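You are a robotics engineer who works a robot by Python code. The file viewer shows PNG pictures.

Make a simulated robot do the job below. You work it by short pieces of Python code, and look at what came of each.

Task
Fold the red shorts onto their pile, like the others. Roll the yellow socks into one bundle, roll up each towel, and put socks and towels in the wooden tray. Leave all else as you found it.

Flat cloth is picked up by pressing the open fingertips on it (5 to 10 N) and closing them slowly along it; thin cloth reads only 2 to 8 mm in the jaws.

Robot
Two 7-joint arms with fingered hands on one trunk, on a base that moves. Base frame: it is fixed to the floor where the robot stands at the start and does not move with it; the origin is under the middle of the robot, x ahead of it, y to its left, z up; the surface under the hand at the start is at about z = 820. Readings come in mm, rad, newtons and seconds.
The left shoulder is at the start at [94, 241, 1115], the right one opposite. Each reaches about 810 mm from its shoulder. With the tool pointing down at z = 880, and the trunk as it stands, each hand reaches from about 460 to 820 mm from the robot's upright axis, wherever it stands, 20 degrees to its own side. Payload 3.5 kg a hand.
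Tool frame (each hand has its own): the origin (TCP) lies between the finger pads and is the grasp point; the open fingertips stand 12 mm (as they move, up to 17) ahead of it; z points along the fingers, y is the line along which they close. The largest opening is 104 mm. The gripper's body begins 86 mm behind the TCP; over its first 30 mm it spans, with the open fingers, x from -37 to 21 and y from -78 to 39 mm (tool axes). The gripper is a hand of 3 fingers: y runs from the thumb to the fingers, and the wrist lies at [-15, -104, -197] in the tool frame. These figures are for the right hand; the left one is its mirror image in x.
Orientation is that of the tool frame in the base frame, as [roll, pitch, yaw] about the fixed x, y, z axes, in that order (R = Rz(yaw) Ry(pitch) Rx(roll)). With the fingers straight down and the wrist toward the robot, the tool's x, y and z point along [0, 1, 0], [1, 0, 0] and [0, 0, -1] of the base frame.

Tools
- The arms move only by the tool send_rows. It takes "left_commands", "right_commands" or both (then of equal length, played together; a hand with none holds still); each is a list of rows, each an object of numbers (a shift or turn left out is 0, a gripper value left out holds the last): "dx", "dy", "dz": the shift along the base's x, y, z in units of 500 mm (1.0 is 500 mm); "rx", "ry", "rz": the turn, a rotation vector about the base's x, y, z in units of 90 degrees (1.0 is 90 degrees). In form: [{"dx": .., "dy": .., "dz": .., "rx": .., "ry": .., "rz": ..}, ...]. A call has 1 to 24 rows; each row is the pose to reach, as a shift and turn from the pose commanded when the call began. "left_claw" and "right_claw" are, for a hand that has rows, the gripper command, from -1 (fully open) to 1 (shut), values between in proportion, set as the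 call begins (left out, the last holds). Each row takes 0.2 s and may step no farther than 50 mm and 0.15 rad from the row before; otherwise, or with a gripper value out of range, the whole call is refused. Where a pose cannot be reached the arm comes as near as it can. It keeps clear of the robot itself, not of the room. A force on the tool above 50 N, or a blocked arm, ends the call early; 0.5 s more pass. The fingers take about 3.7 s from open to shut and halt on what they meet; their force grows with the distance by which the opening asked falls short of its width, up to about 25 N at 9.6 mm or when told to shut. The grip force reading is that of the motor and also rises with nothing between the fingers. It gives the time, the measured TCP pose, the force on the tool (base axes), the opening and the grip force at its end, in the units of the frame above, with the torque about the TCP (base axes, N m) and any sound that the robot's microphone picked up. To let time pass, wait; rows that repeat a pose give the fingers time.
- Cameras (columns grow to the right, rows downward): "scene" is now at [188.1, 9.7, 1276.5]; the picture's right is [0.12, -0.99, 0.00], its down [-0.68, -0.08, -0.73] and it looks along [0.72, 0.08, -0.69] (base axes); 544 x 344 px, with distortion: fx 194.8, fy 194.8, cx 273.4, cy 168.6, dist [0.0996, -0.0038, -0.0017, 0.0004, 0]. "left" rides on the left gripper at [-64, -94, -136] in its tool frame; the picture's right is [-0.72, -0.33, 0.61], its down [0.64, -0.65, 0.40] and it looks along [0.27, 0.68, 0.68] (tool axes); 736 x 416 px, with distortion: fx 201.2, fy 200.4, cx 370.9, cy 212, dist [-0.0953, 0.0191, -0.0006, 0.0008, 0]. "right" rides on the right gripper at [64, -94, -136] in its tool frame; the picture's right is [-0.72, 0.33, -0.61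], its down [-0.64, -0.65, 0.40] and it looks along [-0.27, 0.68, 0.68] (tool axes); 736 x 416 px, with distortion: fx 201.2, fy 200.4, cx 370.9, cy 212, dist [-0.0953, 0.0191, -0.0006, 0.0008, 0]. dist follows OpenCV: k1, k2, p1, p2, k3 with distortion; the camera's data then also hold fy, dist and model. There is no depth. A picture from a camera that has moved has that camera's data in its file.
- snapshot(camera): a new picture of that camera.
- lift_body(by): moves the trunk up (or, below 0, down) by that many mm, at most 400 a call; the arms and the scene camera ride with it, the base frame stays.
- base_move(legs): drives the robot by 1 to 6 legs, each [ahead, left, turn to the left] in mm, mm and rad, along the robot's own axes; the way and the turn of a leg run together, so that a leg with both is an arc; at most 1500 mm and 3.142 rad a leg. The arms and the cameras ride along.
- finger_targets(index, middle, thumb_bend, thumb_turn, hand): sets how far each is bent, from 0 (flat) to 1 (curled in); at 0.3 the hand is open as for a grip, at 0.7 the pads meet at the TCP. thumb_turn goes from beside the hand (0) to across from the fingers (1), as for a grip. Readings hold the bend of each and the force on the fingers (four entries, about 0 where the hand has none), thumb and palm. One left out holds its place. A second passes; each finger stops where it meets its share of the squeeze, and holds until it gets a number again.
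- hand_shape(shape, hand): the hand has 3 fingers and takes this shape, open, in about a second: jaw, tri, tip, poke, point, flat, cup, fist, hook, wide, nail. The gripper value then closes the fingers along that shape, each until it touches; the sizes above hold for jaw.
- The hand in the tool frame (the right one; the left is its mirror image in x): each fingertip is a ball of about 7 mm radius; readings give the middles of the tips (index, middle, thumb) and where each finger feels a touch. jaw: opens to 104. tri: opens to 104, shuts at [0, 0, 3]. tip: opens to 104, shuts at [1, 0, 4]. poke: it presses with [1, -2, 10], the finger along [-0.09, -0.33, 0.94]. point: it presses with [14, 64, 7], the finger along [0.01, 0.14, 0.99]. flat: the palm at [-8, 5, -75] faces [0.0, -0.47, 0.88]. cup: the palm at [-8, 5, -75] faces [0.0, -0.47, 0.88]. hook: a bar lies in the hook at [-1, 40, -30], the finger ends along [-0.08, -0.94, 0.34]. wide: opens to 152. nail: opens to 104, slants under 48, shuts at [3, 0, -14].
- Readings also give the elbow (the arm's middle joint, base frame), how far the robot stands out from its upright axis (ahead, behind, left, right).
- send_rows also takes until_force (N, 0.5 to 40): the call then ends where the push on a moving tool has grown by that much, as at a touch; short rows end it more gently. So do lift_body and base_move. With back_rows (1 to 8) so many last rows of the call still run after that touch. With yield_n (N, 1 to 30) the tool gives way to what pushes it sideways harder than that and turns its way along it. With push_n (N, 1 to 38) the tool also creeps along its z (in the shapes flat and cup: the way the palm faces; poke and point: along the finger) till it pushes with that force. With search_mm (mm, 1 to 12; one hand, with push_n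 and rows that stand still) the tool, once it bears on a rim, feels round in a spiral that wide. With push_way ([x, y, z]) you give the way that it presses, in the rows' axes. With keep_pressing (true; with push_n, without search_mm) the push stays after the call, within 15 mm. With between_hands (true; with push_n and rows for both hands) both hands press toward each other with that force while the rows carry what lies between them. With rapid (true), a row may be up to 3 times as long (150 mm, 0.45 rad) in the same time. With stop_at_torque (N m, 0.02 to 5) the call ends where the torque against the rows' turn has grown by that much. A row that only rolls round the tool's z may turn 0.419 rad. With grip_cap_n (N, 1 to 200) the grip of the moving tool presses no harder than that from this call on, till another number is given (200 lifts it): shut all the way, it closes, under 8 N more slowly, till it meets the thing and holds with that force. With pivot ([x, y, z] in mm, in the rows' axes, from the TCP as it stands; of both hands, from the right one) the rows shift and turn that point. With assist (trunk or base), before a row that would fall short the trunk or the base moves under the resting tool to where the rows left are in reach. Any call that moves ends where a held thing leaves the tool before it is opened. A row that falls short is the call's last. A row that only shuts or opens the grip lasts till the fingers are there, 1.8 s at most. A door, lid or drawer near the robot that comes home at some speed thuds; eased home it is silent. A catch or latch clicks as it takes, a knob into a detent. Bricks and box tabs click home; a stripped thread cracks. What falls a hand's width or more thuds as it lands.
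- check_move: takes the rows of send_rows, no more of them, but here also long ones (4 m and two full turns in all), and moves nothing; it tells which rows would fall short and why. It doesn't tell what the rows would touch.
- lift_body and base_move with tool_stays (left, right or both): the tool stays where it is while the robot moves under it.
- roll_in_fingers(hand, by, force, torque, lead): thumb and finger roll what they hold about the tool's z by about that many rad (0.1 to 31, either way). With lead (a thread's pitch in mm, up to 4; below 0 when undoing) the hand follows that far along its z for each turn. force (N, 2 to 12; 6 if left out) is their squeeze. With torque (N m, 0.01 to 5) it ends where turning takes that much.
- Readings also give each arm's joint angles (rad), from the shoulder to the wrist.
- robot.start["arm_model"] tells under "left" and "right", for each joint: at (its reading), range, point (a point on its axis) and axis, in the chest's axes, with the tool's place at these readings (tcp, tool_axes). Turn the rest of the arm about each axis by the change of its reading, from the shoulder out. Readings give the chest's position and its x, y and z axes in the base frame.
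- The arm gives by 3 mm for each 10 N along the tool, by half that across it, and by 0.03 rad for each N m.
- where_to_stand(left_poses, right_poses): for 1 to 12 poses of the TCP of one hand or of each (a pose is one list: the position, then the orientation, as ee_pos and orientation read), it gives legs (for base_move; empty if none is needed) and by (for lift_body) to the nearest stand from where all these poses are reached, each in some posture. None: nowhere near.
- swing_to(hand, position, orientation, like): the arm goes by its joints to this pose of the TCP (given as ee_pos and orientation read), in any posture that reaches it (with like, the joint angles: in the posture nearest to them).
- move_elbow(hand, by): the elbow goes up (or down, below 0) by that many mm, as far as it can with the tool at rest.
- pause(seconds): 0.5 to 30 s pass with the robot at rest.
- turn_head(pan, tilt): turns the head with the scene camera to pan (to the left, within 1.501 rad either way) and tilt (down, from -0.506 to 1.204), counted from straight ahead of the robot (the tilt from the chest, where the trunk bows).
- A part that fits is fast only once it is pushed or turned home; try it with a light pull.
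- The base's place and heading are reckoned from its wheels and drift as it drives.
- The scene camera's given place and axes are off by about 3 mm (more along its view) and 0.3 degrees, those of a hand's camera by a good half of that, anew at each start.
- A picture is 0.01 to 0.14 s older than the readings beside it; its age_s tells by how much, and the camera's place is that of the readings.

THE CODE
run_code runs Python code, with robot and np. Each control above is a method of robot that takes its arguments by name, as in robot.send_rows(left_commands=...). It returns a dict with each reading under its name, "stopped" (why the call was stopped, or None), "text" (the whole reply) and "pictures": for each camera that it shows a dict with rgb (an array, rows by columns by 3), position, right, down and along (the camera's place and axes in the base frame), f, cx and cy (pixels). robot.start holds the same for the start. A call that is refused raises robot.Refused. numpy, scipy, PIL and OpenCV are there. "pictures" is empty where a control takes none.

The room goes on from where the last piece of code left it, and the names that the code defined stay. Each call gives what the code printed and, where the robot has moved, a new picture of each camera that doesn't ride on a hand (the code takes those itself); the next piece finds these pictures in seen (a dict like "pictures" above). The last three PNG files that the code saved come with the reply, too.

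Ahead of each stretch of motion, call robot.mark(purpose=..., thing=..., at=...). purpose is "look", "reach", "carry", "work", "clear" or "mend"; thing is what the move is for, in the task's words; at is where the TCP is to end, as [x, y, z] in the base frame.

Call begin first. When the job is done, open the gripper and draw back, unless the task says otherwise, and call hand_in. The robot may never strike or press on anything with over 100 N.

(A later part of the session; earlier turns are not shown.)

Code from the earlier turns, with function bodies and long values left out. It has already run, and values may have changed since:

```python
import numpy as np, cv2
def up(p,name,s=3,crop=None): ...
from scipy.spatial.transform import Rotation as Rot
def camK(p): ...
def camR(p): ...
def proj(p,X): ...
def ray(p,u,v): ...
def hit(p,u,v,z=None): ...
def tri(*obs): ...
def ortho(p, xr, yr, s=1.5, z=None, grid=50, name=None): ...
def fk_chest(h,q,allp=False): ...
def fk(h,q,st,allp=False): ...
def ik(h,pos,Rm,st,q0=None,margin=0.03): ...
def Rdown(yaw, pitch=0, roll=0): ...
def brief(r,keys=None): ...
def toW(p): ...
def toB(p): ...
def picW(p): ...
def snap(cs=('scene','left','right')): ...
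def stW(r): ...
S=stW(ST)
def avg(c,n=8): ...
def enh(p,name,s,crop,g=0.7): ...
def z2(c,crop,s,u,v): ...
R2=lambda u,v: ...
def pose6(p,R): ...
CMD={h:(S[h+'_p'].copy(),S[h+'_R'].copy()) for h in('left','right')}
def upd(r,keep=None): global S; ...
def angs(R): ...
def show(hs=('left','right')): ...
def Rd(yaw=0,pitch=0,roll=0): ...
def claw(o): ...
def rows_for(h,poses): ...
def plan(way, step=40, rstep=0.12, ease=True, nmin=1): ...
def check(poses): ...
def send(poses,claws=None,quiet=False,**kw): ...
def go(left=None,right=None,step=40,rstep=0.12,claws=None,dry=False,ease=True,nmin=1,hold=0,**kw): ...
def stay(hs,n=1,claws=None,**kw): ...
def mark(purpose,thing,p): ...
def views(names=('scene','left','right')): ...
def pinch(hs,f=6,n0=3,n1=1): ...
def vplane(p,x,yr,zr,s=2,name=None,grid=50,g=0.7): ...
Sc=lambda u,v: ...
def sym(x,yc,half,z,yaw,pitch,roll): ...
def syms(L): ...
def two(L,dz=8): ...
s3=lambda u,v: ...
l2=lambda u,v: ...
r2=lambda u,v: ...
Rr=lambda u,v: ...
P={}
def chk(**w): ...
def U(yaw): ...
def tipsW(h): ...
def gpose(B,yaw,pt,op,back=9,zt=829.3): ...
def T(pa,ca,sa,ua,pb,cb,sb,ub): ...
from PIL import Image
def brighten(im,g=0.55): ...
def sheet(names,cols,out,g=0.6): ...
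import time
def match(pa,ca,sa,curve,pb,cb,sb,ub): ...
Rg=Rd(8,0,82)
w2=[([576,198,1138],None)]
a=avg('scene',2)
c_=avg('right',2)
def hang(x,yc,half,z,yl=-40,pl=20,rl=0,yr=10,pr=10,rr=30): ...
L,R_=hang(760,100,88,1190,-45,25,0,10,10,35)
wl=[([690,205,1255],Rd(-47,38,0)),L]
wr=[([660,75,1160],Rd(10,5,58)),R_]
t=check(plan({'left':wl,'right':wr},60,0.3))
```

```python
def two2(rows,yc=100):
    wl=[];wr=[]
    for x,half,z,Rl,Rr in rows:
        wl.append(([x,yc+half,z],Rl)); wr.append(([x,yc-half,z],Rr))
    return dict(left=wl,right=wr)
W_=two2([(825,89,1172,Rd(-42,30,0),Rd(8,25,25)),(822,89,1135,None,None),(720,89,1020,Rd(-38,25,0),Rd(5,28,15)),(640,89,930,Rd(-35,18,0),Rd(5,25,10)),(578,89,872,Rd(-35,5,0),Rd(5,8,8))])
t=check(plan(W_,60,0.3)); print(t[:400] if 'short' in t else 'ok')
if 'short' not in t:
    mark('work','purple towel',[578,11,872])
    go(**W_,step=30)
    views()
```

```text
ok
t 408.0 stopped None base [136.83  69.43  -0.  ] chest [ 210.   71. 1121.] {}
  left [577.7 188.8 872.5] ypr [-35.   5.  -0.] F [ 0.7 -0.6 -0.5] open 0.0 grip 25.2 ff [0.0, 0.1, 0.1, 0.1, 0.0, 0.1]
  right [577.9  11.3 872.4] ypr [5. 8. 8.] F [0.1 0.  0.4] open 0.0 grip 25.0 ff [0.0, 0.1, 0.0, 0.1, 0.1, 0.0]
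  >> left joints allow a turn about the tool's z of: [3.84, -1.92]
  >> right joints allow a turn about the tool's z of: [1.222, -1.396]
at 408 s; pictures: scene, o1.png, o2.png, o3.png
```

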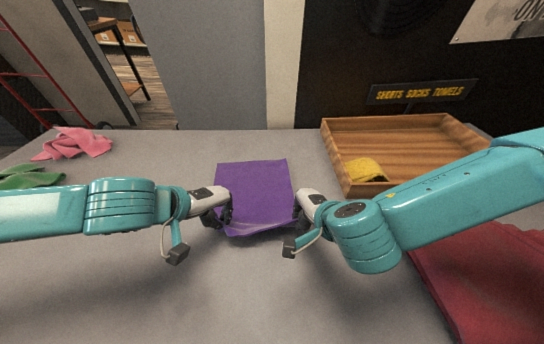

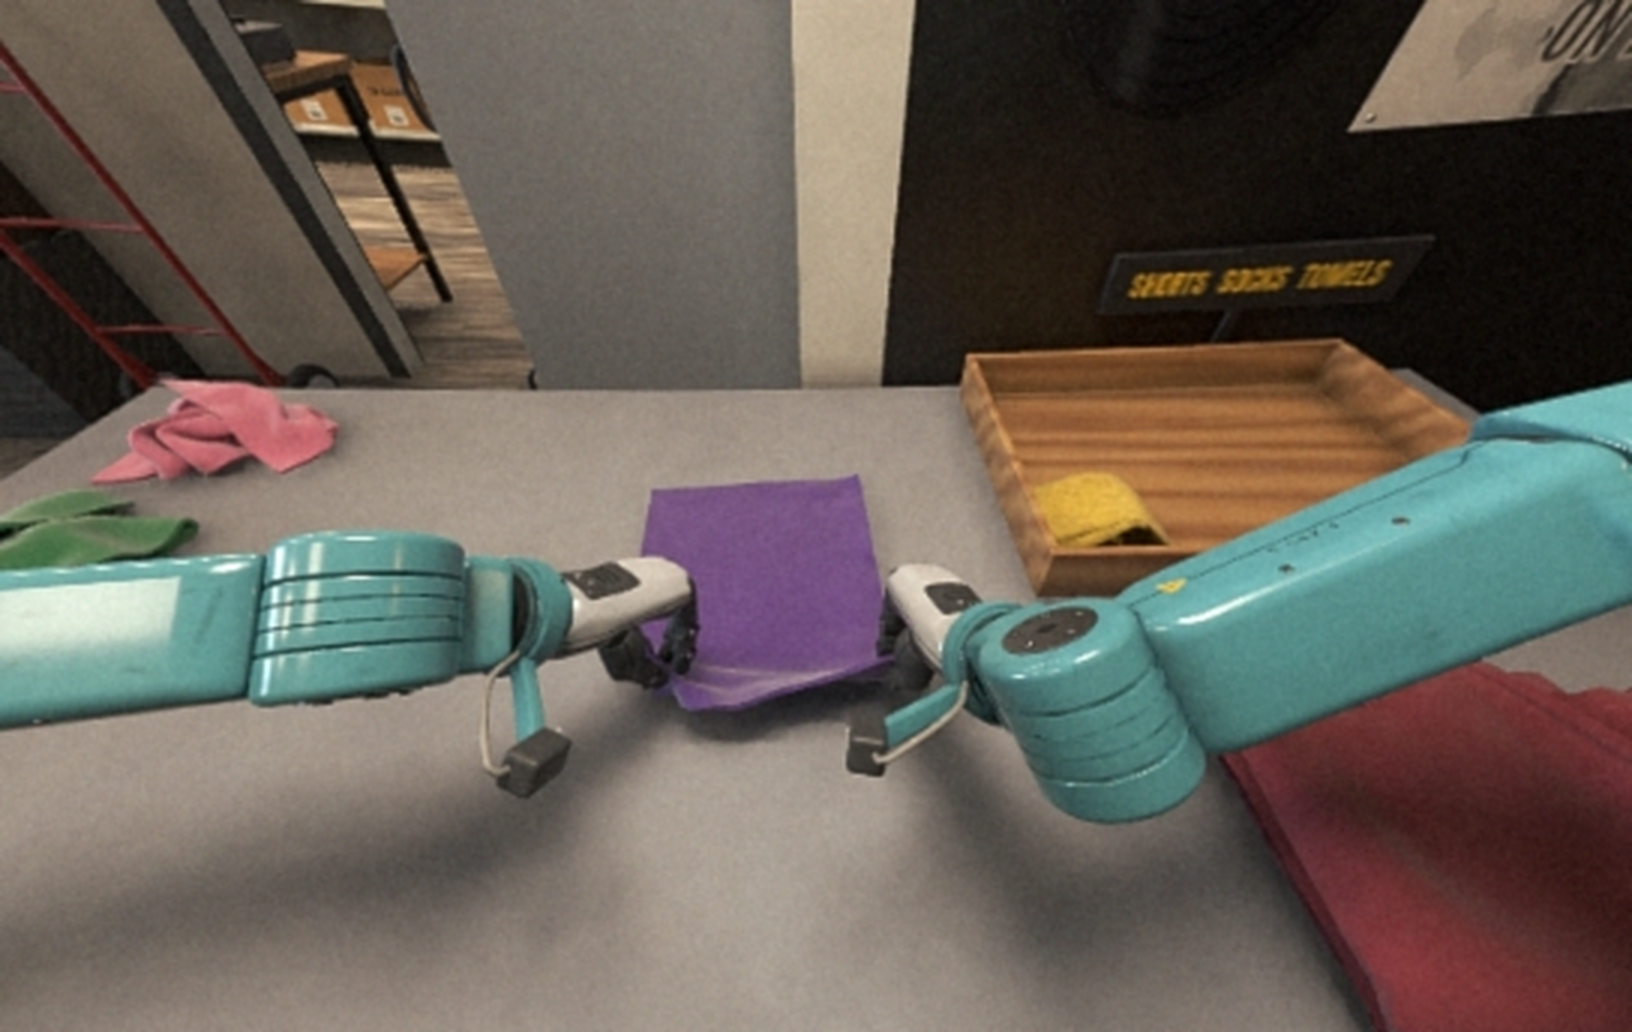

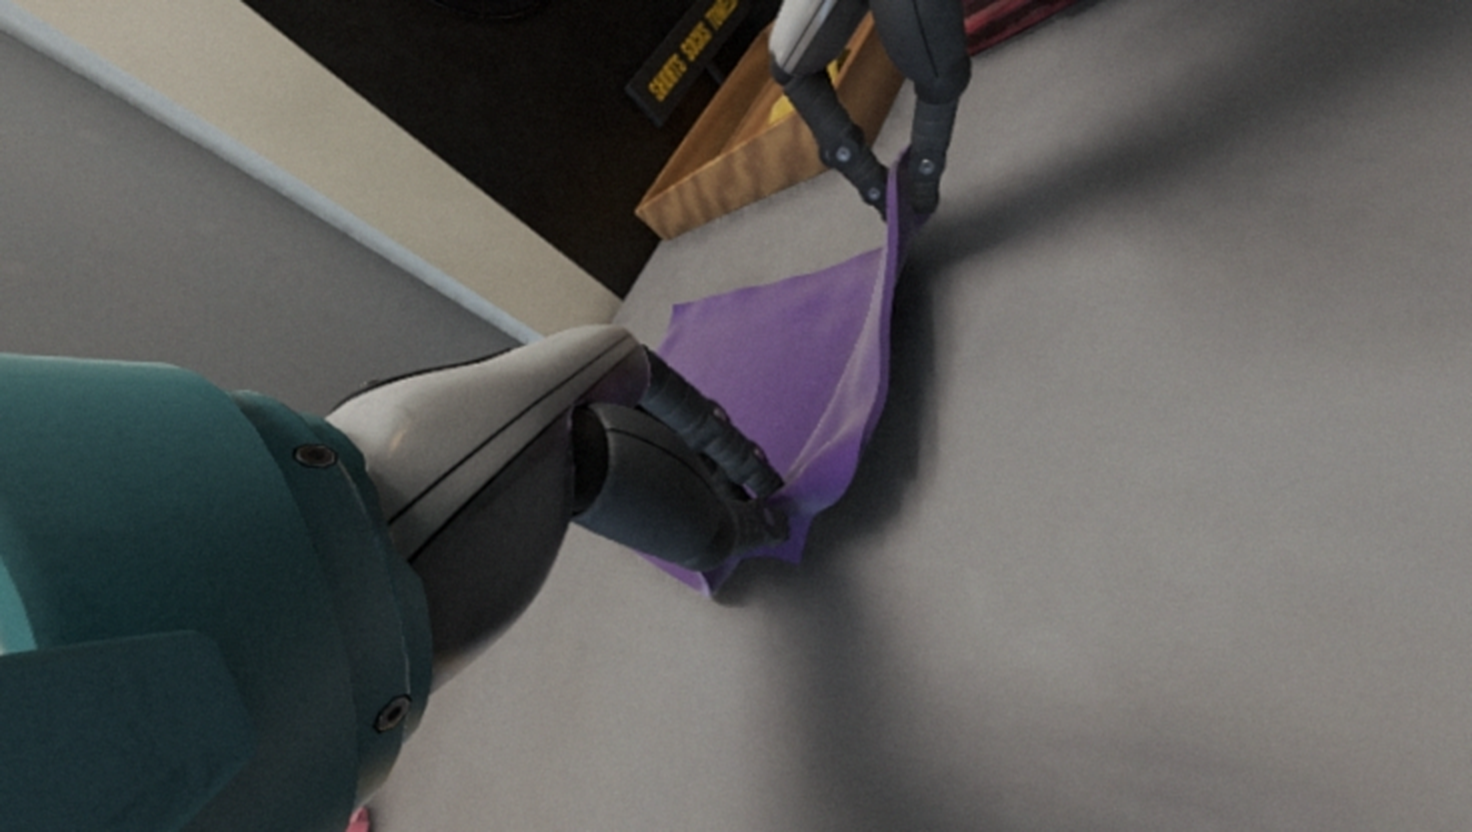

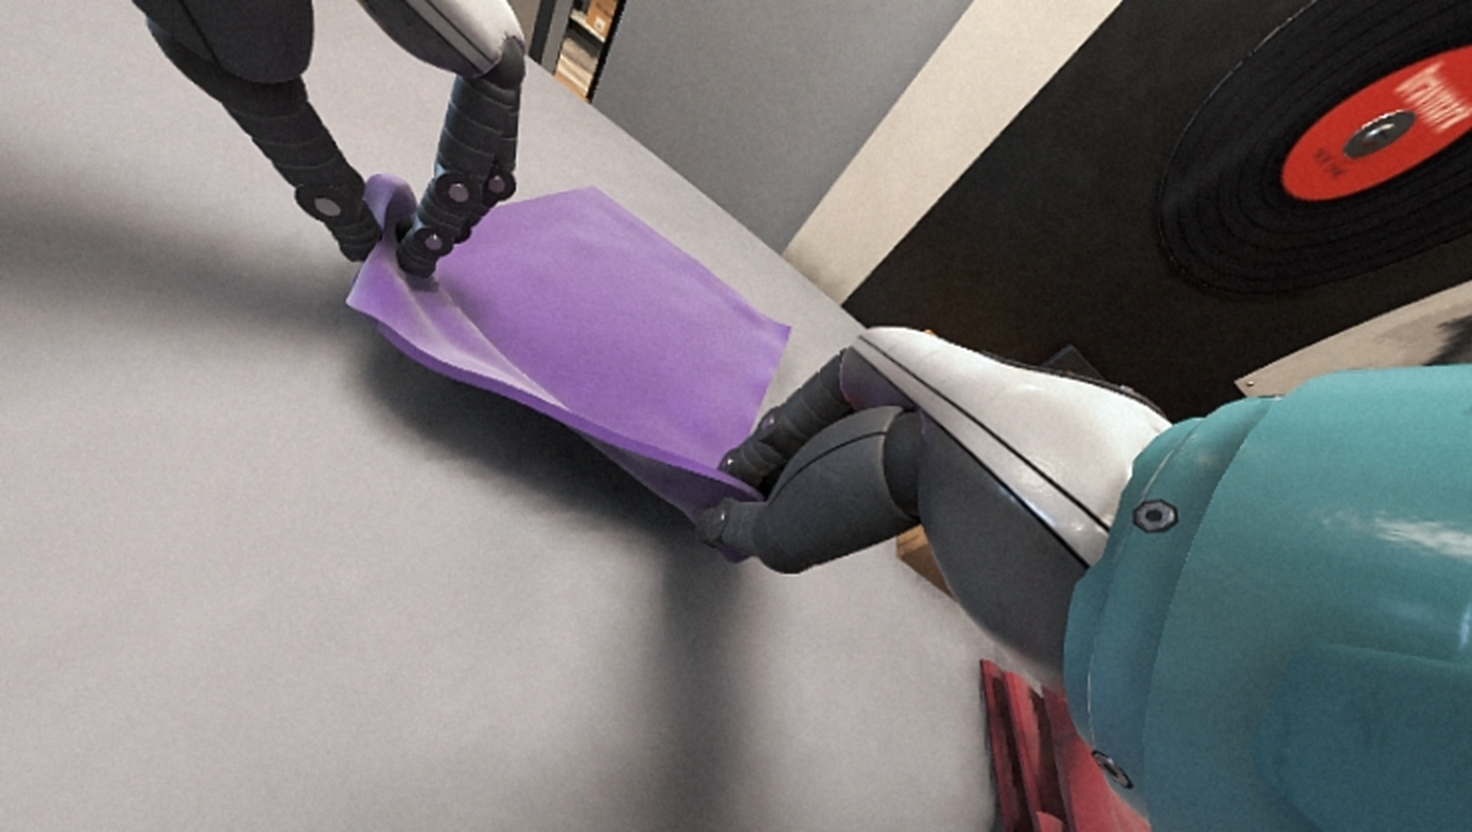

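```python
print({k:(np.round(v,1) if isinstance(v,np.ndarray) else v) for k,v in S.items() if k in ('left_p','right_p')})
print(S.keys())
snap(['scene','left','right'])
p=avg('scene',4)
ortho(p,(450,1000),(-150,350),2,z=826,grid=50,name='o.png')
up(p,'s.png',2)
up(P['left'],'l.png',1); up(P['right'],'r.png',1)
sheet(['l.png','r.png'],1,'lr.png')
```

```text
{'left_p': array([577.7, 188.8, 872.5]), 'right_p': array([577.9,  11.3, 872.4])}
dict_keys(['stopped', 'text', 't', 'left_ee_pos', 'left_orientation', 'left_wrist_force', 'left_ft_torque', 'left_opening', 'left_grip_force', 'left_shape', 'left_bend', 'left_finger forces', 'left_fingertips', 'left_joint angles', 'left_elbow', 'right_ee_pos', 'right_orientation', 'right_wrist_force', 'right_ft_torque', 'right_opening', 'right_grip_force', 'right_shape', 'right_bend', 'right_finger forces', 'right_fingertips', 'right_joint angles', 'right_elbow', "left joints allow a turn about the tool's z of", "right joints allow a turn about the tool's z of", 'trunk travel left (down, up)', 'robot x, y, heading', 'stands out', 'chest position', 'chest axes', 'head pan, tilt', 'pictures', 'left_p', 'left_R', 'left_F', 'right_p', 'right_R', 'right_F', 'base'])
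scene noise 2.445877151732786
at 409 s; pictures: l.png, r.png, lr.png
```

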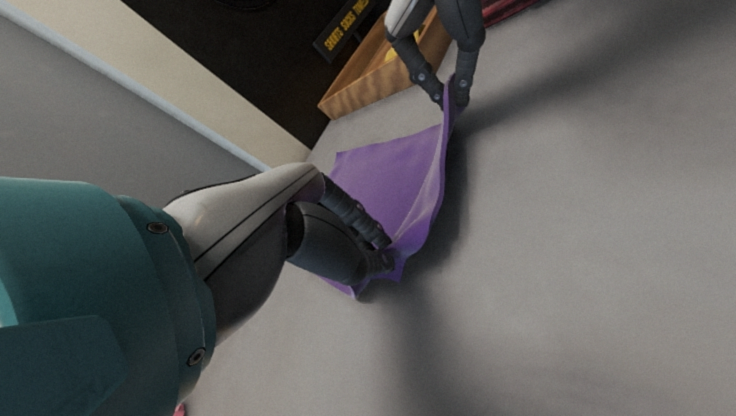

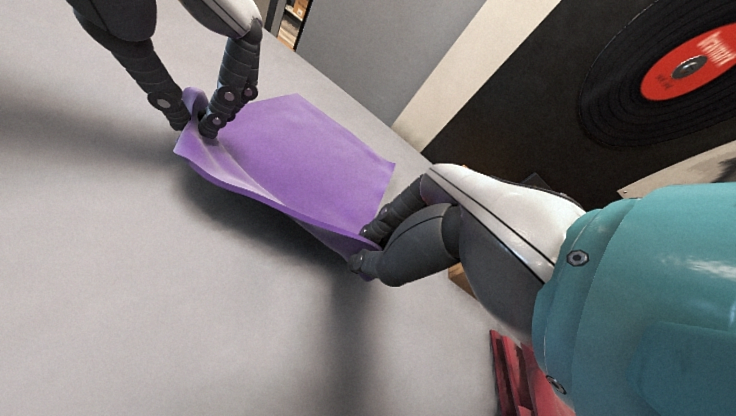

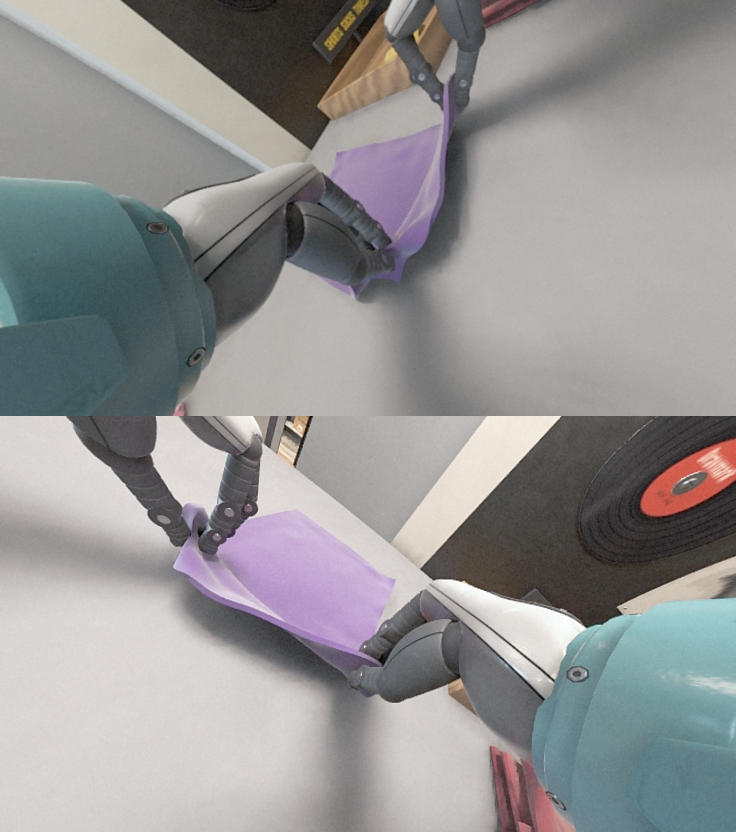

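View o.png

```text
The path o.png is not an absolute path, it should start with `/`. Maybe you meant /o.png?
```

```python
import os; print(os.getcwd())
ortho(p,(450,1000),(-150,350),2,z=826,grid=50,name='o.png')
up(p,'s.png',2)
enh(P['right'],'r.png',4,(150,60,430,300))
```

```text
/workdir/runs/start0
at 409 s; pictures: o.png, s.png, r.png
```

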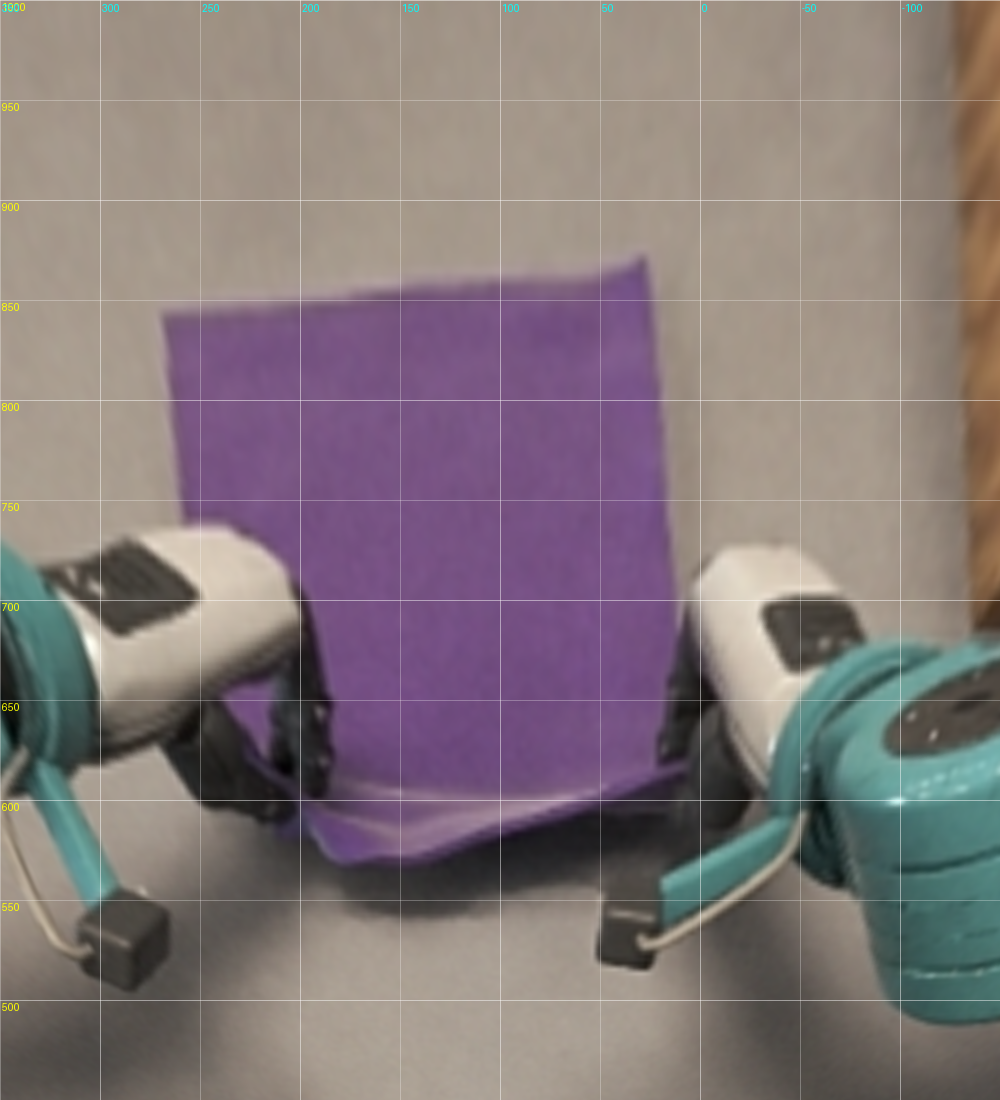

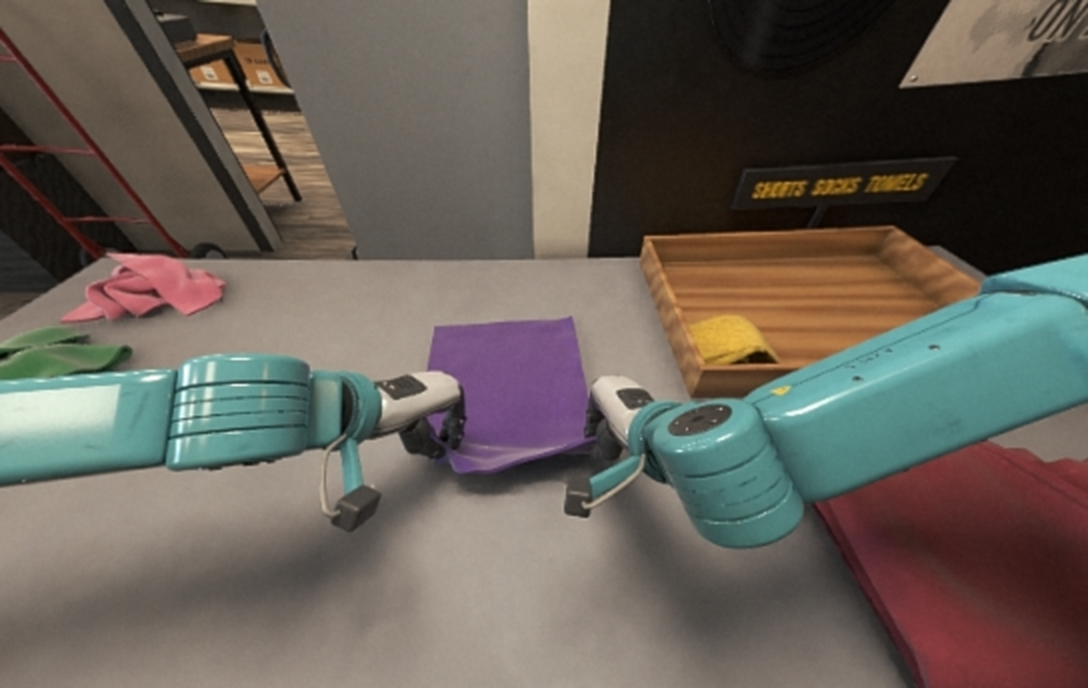

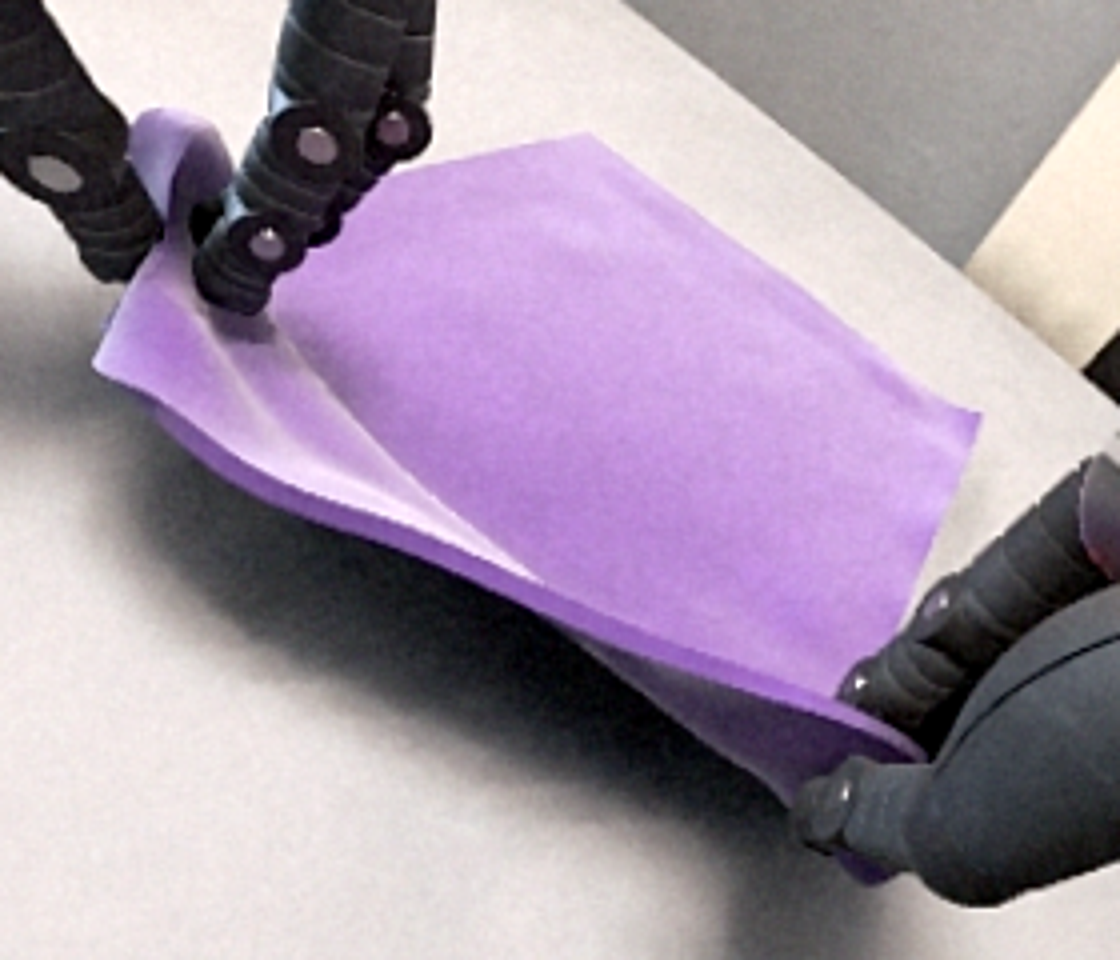

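```python
def LD(yaw): return np.array([-np.sin(np.radians(yaw)),np.cos(np.radians(yaw)),0.])
def rotax(yaw,deg): return Rot.from_rotvec(LD(yaw)*np.radians(deg)).as_matrix()
yw=6
Rl0=CMD['left'][1]; Rr0=CMD['right'][1]
def pr(xc,z,half=90,yw=6,y0=121,x0=600):
    c=np.array([xc,y0+(xc-x0)*np.tan(np.radians(yw)),z]); return c+half*LD(yw),c-half*LD(yw)
a1,b1=pr(600,877); a2,b2=pr(628,857)
wl=[(a1,rotax(yw,28)@Rd(-28,5,0)),(a2,rotax(yw,55)@Rd(-22,5,0))]
wr=[(b1,rotax(yw,28)@Rd(6,8,8)),(b2,rotax(yw,58)@Rd(6,8,8))]
print(chk(left=wl,right=wr))
print(S["left joints allow a turn about the tool's z of"],S["right joints allow a turn about the tool's z of"])
am=robot.start['arm_model']['right']; print(am)
```

```text
every row is in reach
left fingertips at the last pose, as now bent (base frame): [[1098.0, -231.0, 854.0], [1084.0, -225.0, 846.0], [1084.0, -237.0, 862.0]]
right fingertips at the last pose, as now bent (base frame): [[1264.0, -241.0, 854.0], [1280.0, -244.0, 851.0], [1269.0, -249.0, 864.0]]
[3.84, -1.92] [1.222, -1.396]
{'at': [1.69768, 0.73548, -1.11474, 2.00643, 1.06797, -1.71391, 1.10881], 'range': [[-1.15192, 2.96706], [-0.40143, 2.56563], [-2.56563, 2.56563], [0.03491, 2.51327], [-2.86234, 2.86234], [-2.00713, 2.00713], [-3.00197, 3.00197]], 'point': [[20.0, -173.5, 0.0], [20.0, -240.5, 0.0], [86.5, -301.2, 8.5], [257.4, -423.8, 43.0], [299.2, -354.2, 89.6], [333.5, -186.3, 170.2], [374.9, -186.3, 134.0]], 'axis': [[0.0, -1.0, 0.0], [0.1266, 0.0, -0.992], [0.7355, -0.671, 0.0938], [-0.4067, -0.3265, 0.8532], [0.1808, 0.8867, 0.4255], [0.5886, -0.4442, 0.6754], [0.754, 0.0005, -0.6568]], 'slides': [False, False, False, False, False, False, False], 'tcp': [476.4, -171.2, -1.2], 'tool_axes': [[-0.0015, 1.0, -0.0009], [0.9784, 0.0016, 0.2069], [0.2069, -0.0006, -0.9784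]]}
at 409 s; pictures: scene
```

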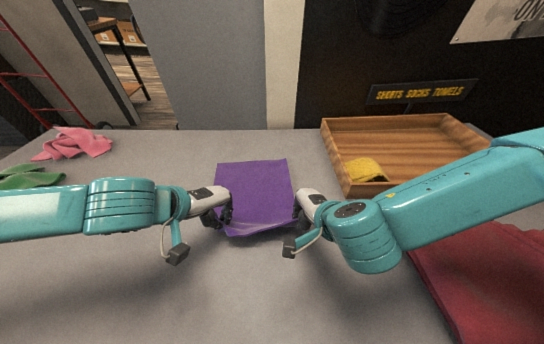

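```python
mark('work','purple towel',a2)
go(left=wl,right=wr,step=20,rstep=0.12)
snap(); p=avg('scene',4)
enh(p,'s.png',6,(190,150,330,260))
enh(avg('right',3),'r.png',2.5,(100,20,520,340)); enh(avg('left',3),'l.png',2.5,(220,20,640,340))
```

```text
t 411.1 stopped None base [136.83  69.43  -0.  ] chest [ 211.   71. 1122.] {}
  left [619.2 213.4 856.7] ypr [-33. -42. -31.] F [0.8 0.4 2.8] open 0.0 grip 25.2 ff [0.0, 0.0, 0.0, 0.0, 0.0, 0.1]
  right [637.3  34.2 856.7] ypr [  6. -50.   8.] F [ 0.3 -0.7 -0.2] open 0.0 grip 24.8 ff [0.1, 0.0, 0.0, 0.0, 0.1, 0.0]
  >> left joints allow a turn about the tool's z of: [1.396, -1.745]
  >> right joints allow a turn about the tool's z of: [0.873, -1.396]
scene noise 2.5402238657090743
right noise 4.063352450877926
left noise 1.9164271530100334
at 413 s; pictures: scene, s.png, r.png, l.png
```

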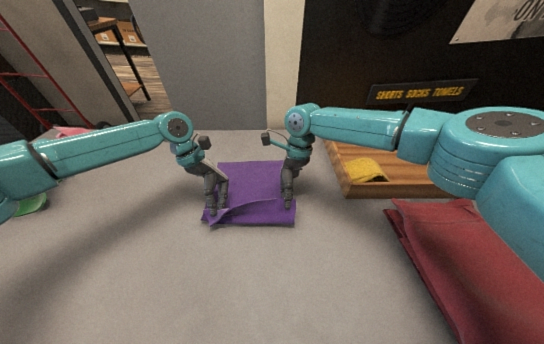

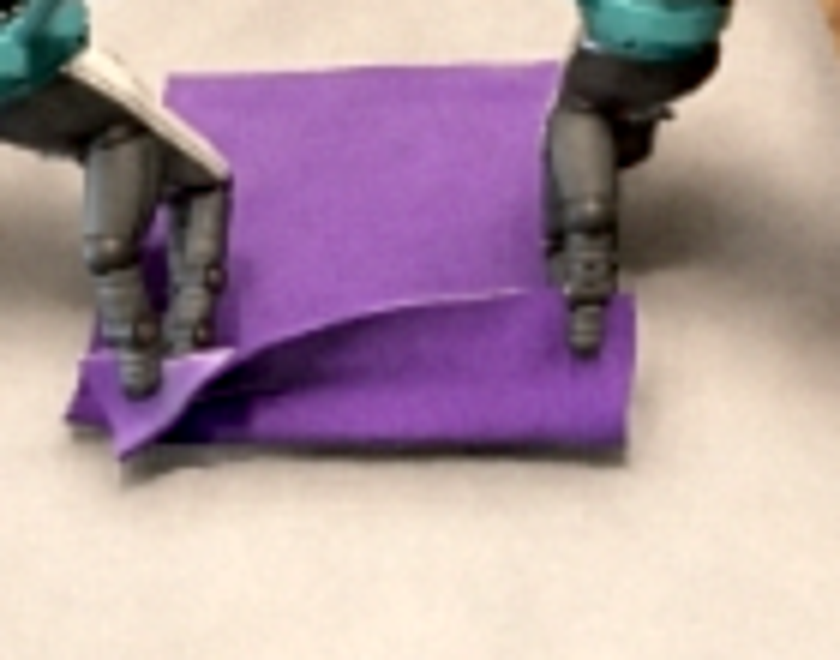

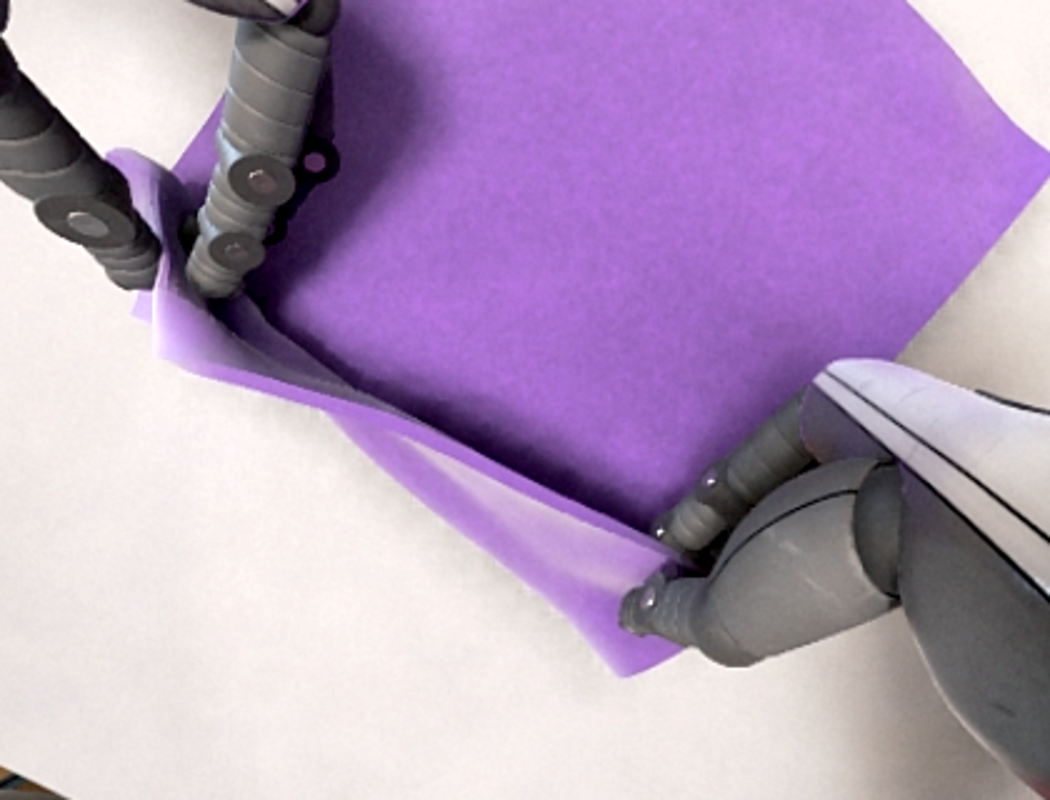

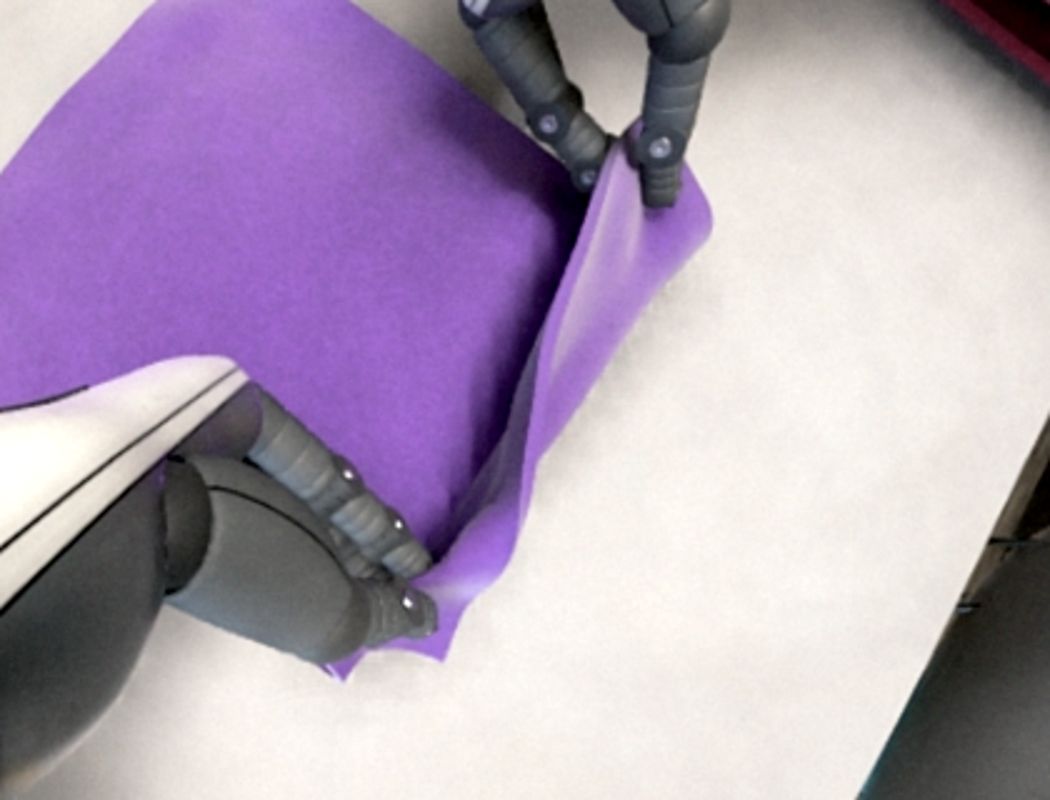

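```python
pl,Rl=CMD['left']; zt=Rl[:,2]
e=pl-30*zt+np.array([8,0,0])
wl=[(pl+np.array([3,0,1]),Rl),(e,Rl),(np.array([640,205,915]),Rd(-5,-25,-12))]
mark('clear','purple towel',wl[-1][0])
stay(['left'],2,claws={'left':26},quiet=True)
go(left=wl,step=22,rstep=0.12)
p=avg('scene',4)
ortho(p,(500,900),(-50,300),2.5,z=838,grid=50,name='o.png')
enh(avg('right',3),'r.png',2.5,(100,20,520,340)); enh(avg('left',3),'l.png',2.5,(220,20,640,340))
```

```text
t 417.0 stopped None base [136.83  69.43  -0.  ] chest [ 210.   71. 1122.] {}
  left [639.5 204.5 915.1] ypr [ -5. -25. -12.] F [0.7 0.1 2.2] open 28.8 grip 0.1 ff [0.0, 0.1, 0.0, 0.0, 0.1, 0.0]
  >> left joints allow a turn about the tool's z of: [2.269, -2.094]
scene noise 2.516830896602827
right noise 3.5235169749860646
left noise 5.702861534977703
at 419 s; pictures: scene, o.png, r.png, l.png
```

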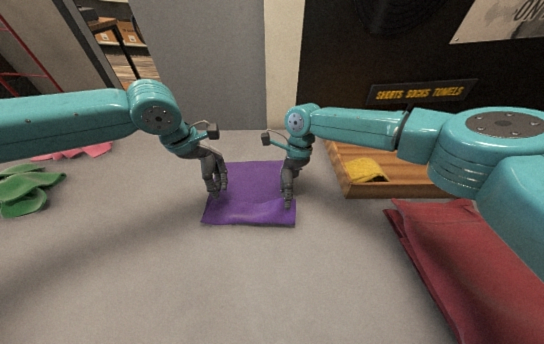

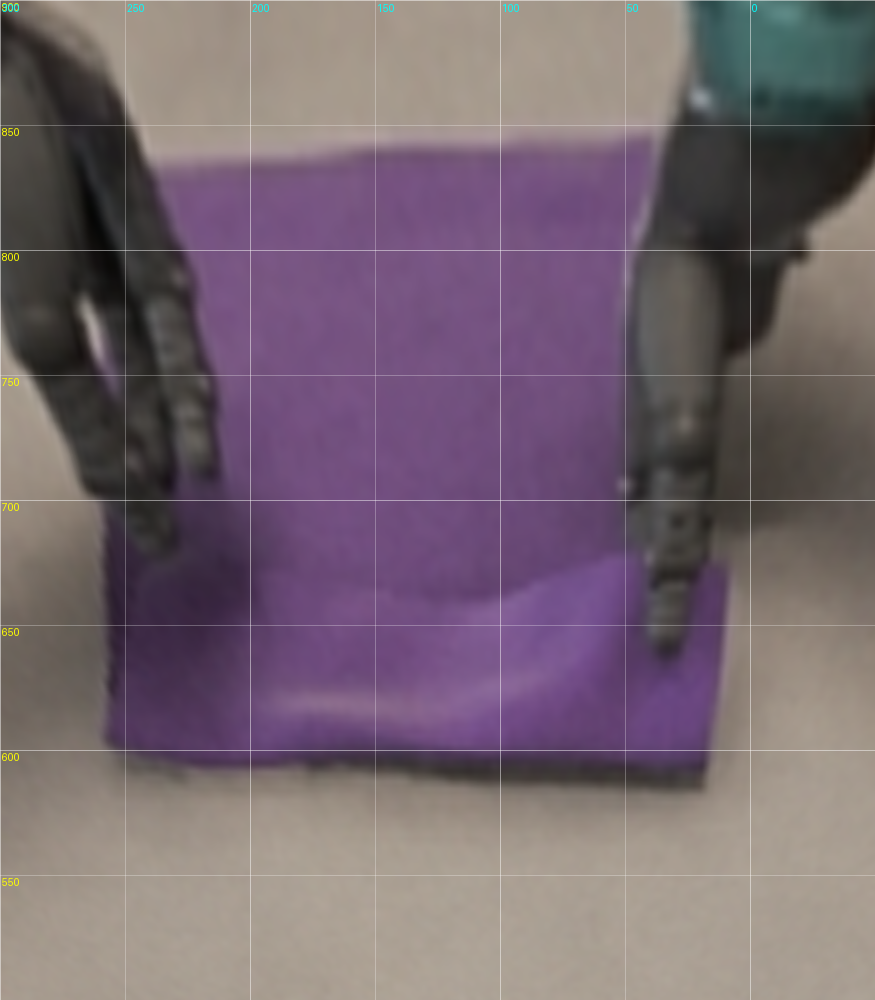

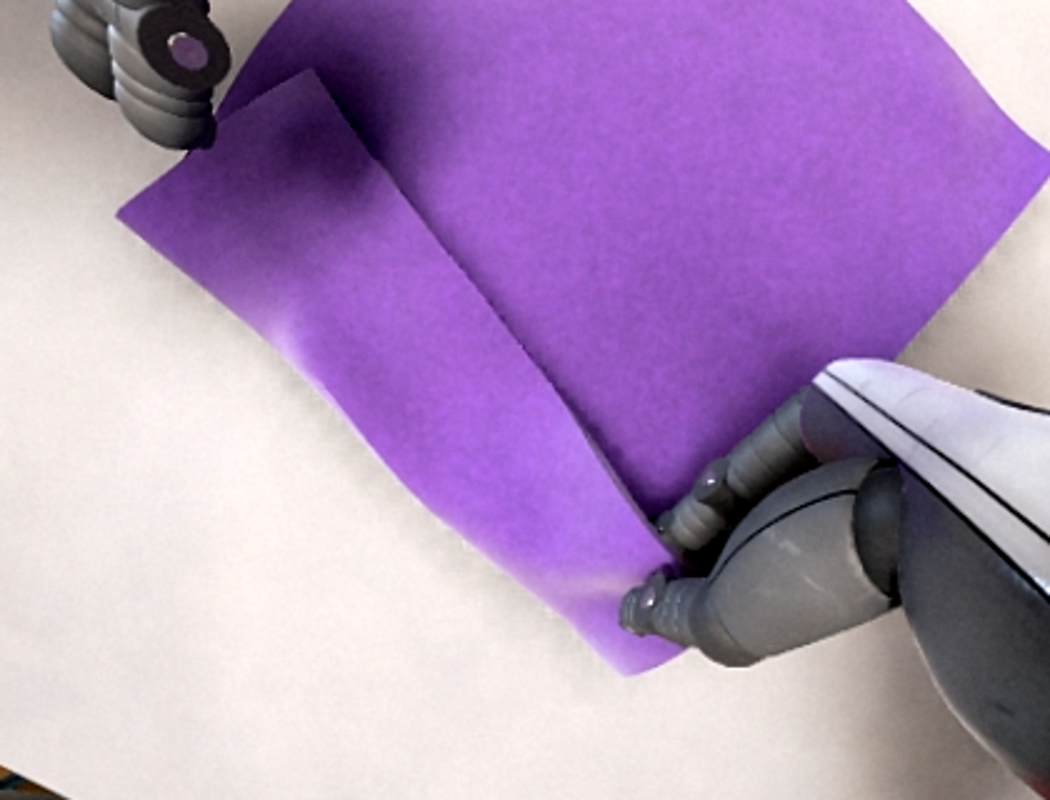

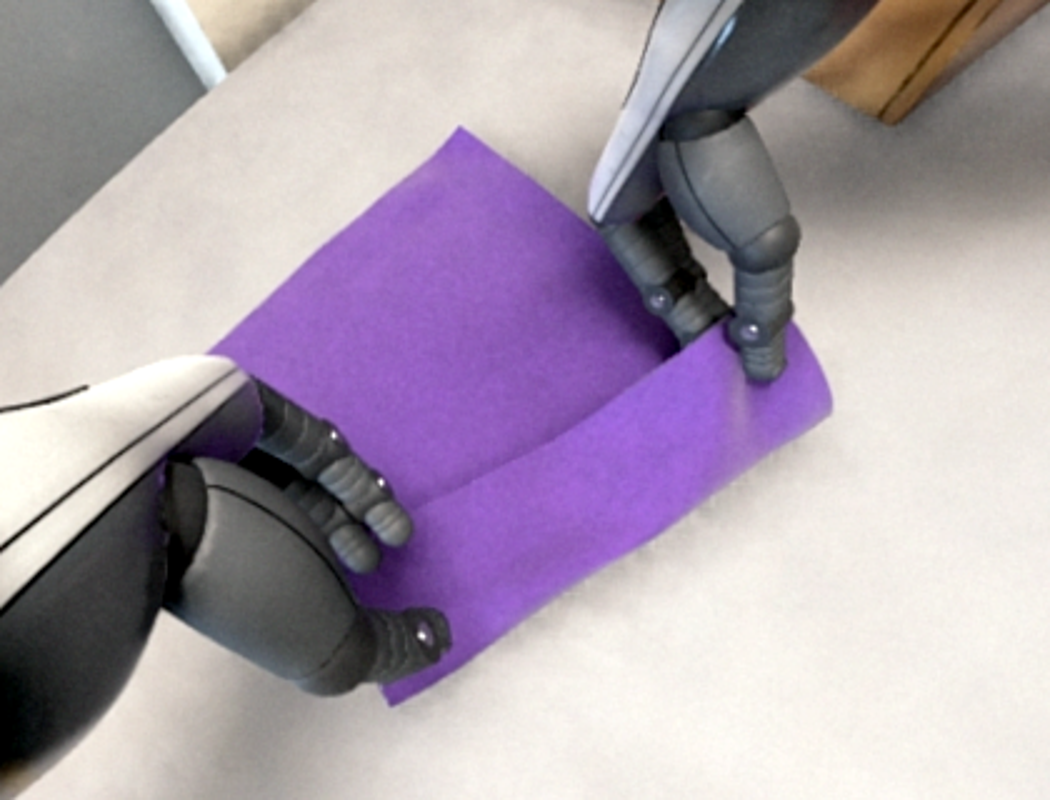

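```python
pR=avg('right',4); pL=avg('left',4); pS=avg('scene',4)
def H(p,c,s,uv,z): return hit(p,c[0]+(uv[0]+.5)/s-.5,c[1]+(uv[1]+.5)/s-.5,z).round(1)
print('L corner',H(pR,(100,20),2.5,(313,69),834),'L fold',H(pR,(100,20),2.5,(116,215),830))
print(T(pR,(100,20),2.5,(116,215),pL,(220,20),2.5,(391,706)))
print('far R',T(pR,(100,20),2.5,(1050,155),pL,(220,20),2.5,(461,127)))
print('R fold',T(pR,(100,20),2.5,(627,675),pL,(220,20),2.5,(831,410)))
ortho(pR,(550,900),(-50,300),2,z=832,grid=50,name='a.png');ortho(pL,(550,900),(-50,300),2,z=832,grid=50,name='b.png')
sheet(['a.png','b.png'],2,'o.png')
```

```text
right noise 19.599907678372354
left noise 3.370850970248049
scene noise 2.4389089574783402
L corner [687.2 238.6 834. ] L fold [601.4 265.3 830. ]
(array([604.6, 256.2, 839. ]), [0.8, 0.8])
far R (array([828. ,  38.1, 863.6]), [0.0, 0.0])
R fold (array([593.1,  10.6, 839.1]), [1.0, 1.0])
at 420 s; pictures: a.png, b.png, o.png
```

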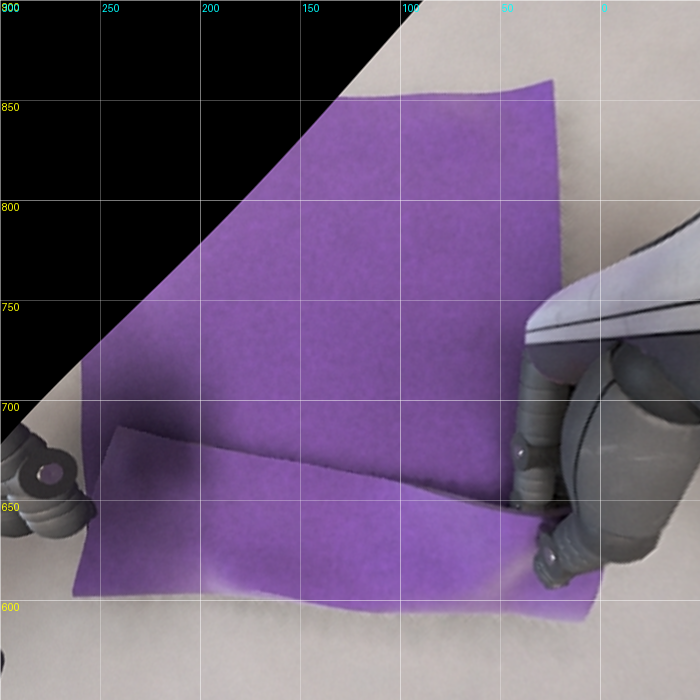

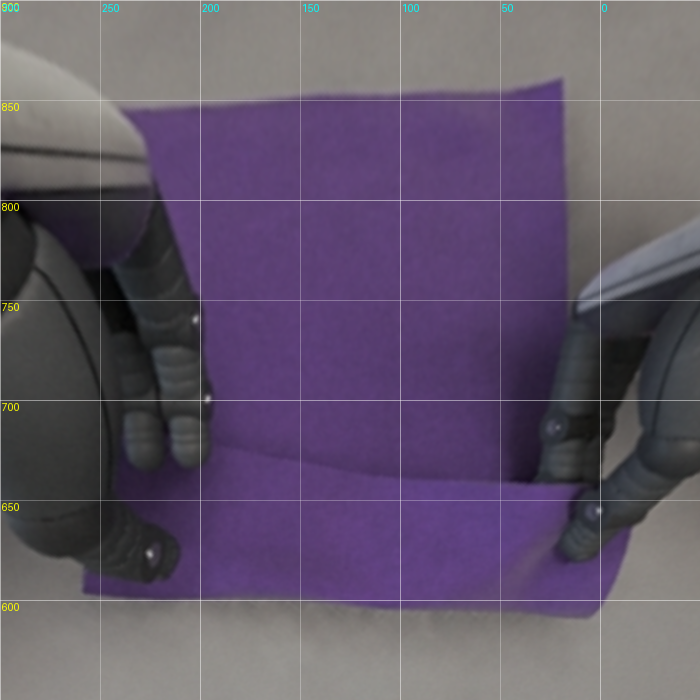

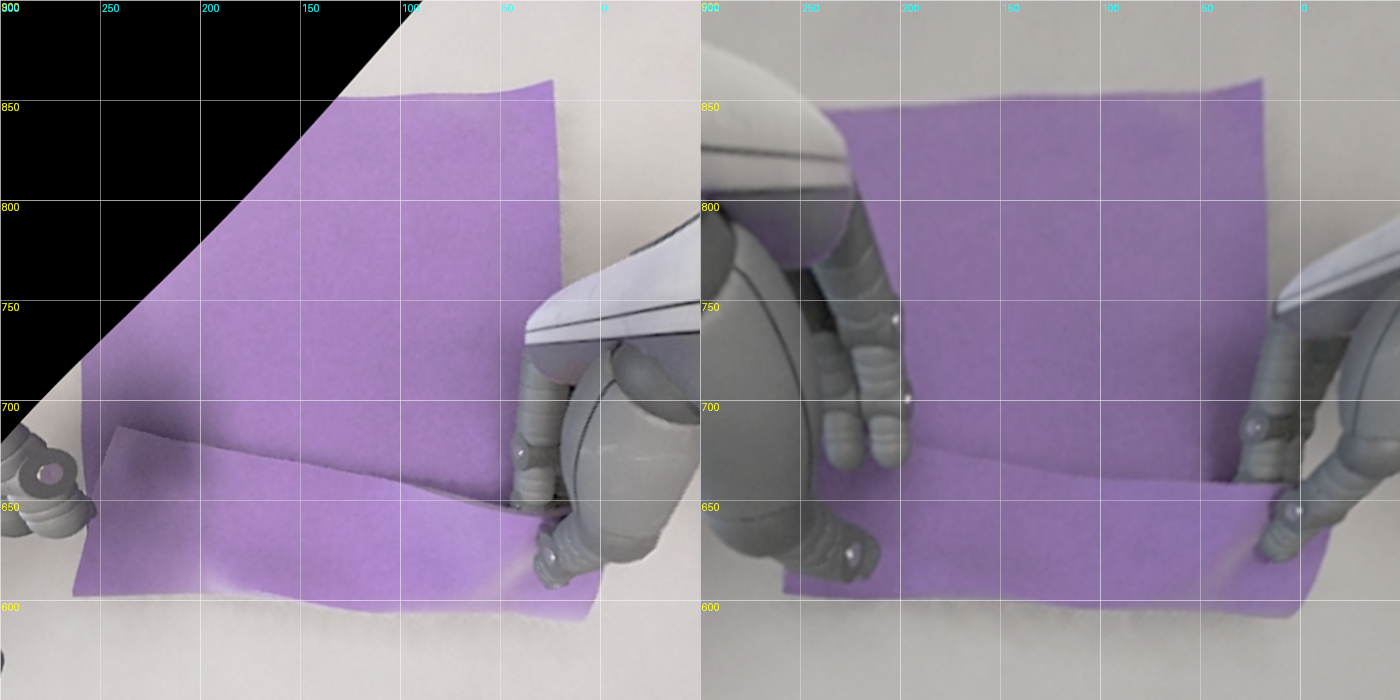

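```python
pr_,Rr=CMD['right']
q=pr_+np.array([16,3,-3])
HL=(np.array([640,205,880.]),Rd(0,5,-7)); HR=(np.array([640,63,880.]),Rd(0,5,7))
wr=[(q-32*Rr[:,2]+np.array([6,0,0]),Rr),(np.array([672,50,900.]),Rd(3,-25,7)),HR]
wl=[(np.array([640,205,908.]),Rd(-3,-18,-10)),(np.array([640,205,898.]),Rd(-2,-8,-9)),HL]
print(chk(left=wl,right=wr)[:300])
mark('work','purple towel',q)
go(right=[(q,Rr)],step=10,quiet=True)
mark('clear','purple towel',wr[0][0])
stay(['right'],2,claws={'right':24},quiet=True)
go(right=wr[:1],step=18,quiet=True)
mark('reach','purple towel',HR[0])
go(left=wl[1:],right=wr[1:],step=25,rstep=0.13,claws={'left':50,'right':50})
pR=avg('right',4); pL=avg('left',4); pS=avg('scene',4)
ortho(pR,(550,900),(-50,300),2,z=835,grid=50,name='a.png');ortho(pL,(550,900),(-50,300),2,z=835,grid=50,name='b.png');ortho(pS,(550,900),(-50,300),2,z=835,grid=50,name='c.png')
sheet(['a.png','b.png','c.png'],3,'o.png')
up(pR,'a.png',1.5);up(pL,'b.png',1.5); sheet(['a.png','b.png'],1,'lr.png'); Image.open('o.png').save('o.png')
```

```text
every row is in reach
left fingertips at the last pose, as now bent (base frame): [[1112.0, -190.0, 879.0], [1096.0, -187.0, 877.0], [1099.0, -230.0, 875.0]]
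right fingertips at the last pose, as now bent (base frame): [[1237.0, -230.0, 878.0], [1253.0, -232.0, 874.0], [1240.0, -244.0, 875.0]]
t 425.5 stopped None base [136.83  69.43  -0.  ] chest [ 210.   71. 1122.] {}
  left [640.2 204.4 880. ] ypr [-0.  5. -7.] F [ 0.7 -1.1  0.2] open 49.1 grip 0.0 ff [0.0, 0.1, 0.0, 0.0, 0.0, 0.0]
  right [639.7  63.1 880.5] ypr [0. 5. 7.] F [ 0.7 -0.5  0.4] open 48.8 grip 0.0 ff [0.1, 0.0, 0.1, 0.0, 0.0, 0.1]
  >> left joints allow a turn about the tool's z of: [0.873, -1.571]
  >> right joints allow a turn about the tool's z of: [1.571, -6.283]
right noise 6.750591163252508
left noise 12.111684129389632
scene noise 2.4385402416780666
at 425 s; pictures: scene, a.png, b.png, lr.png
```

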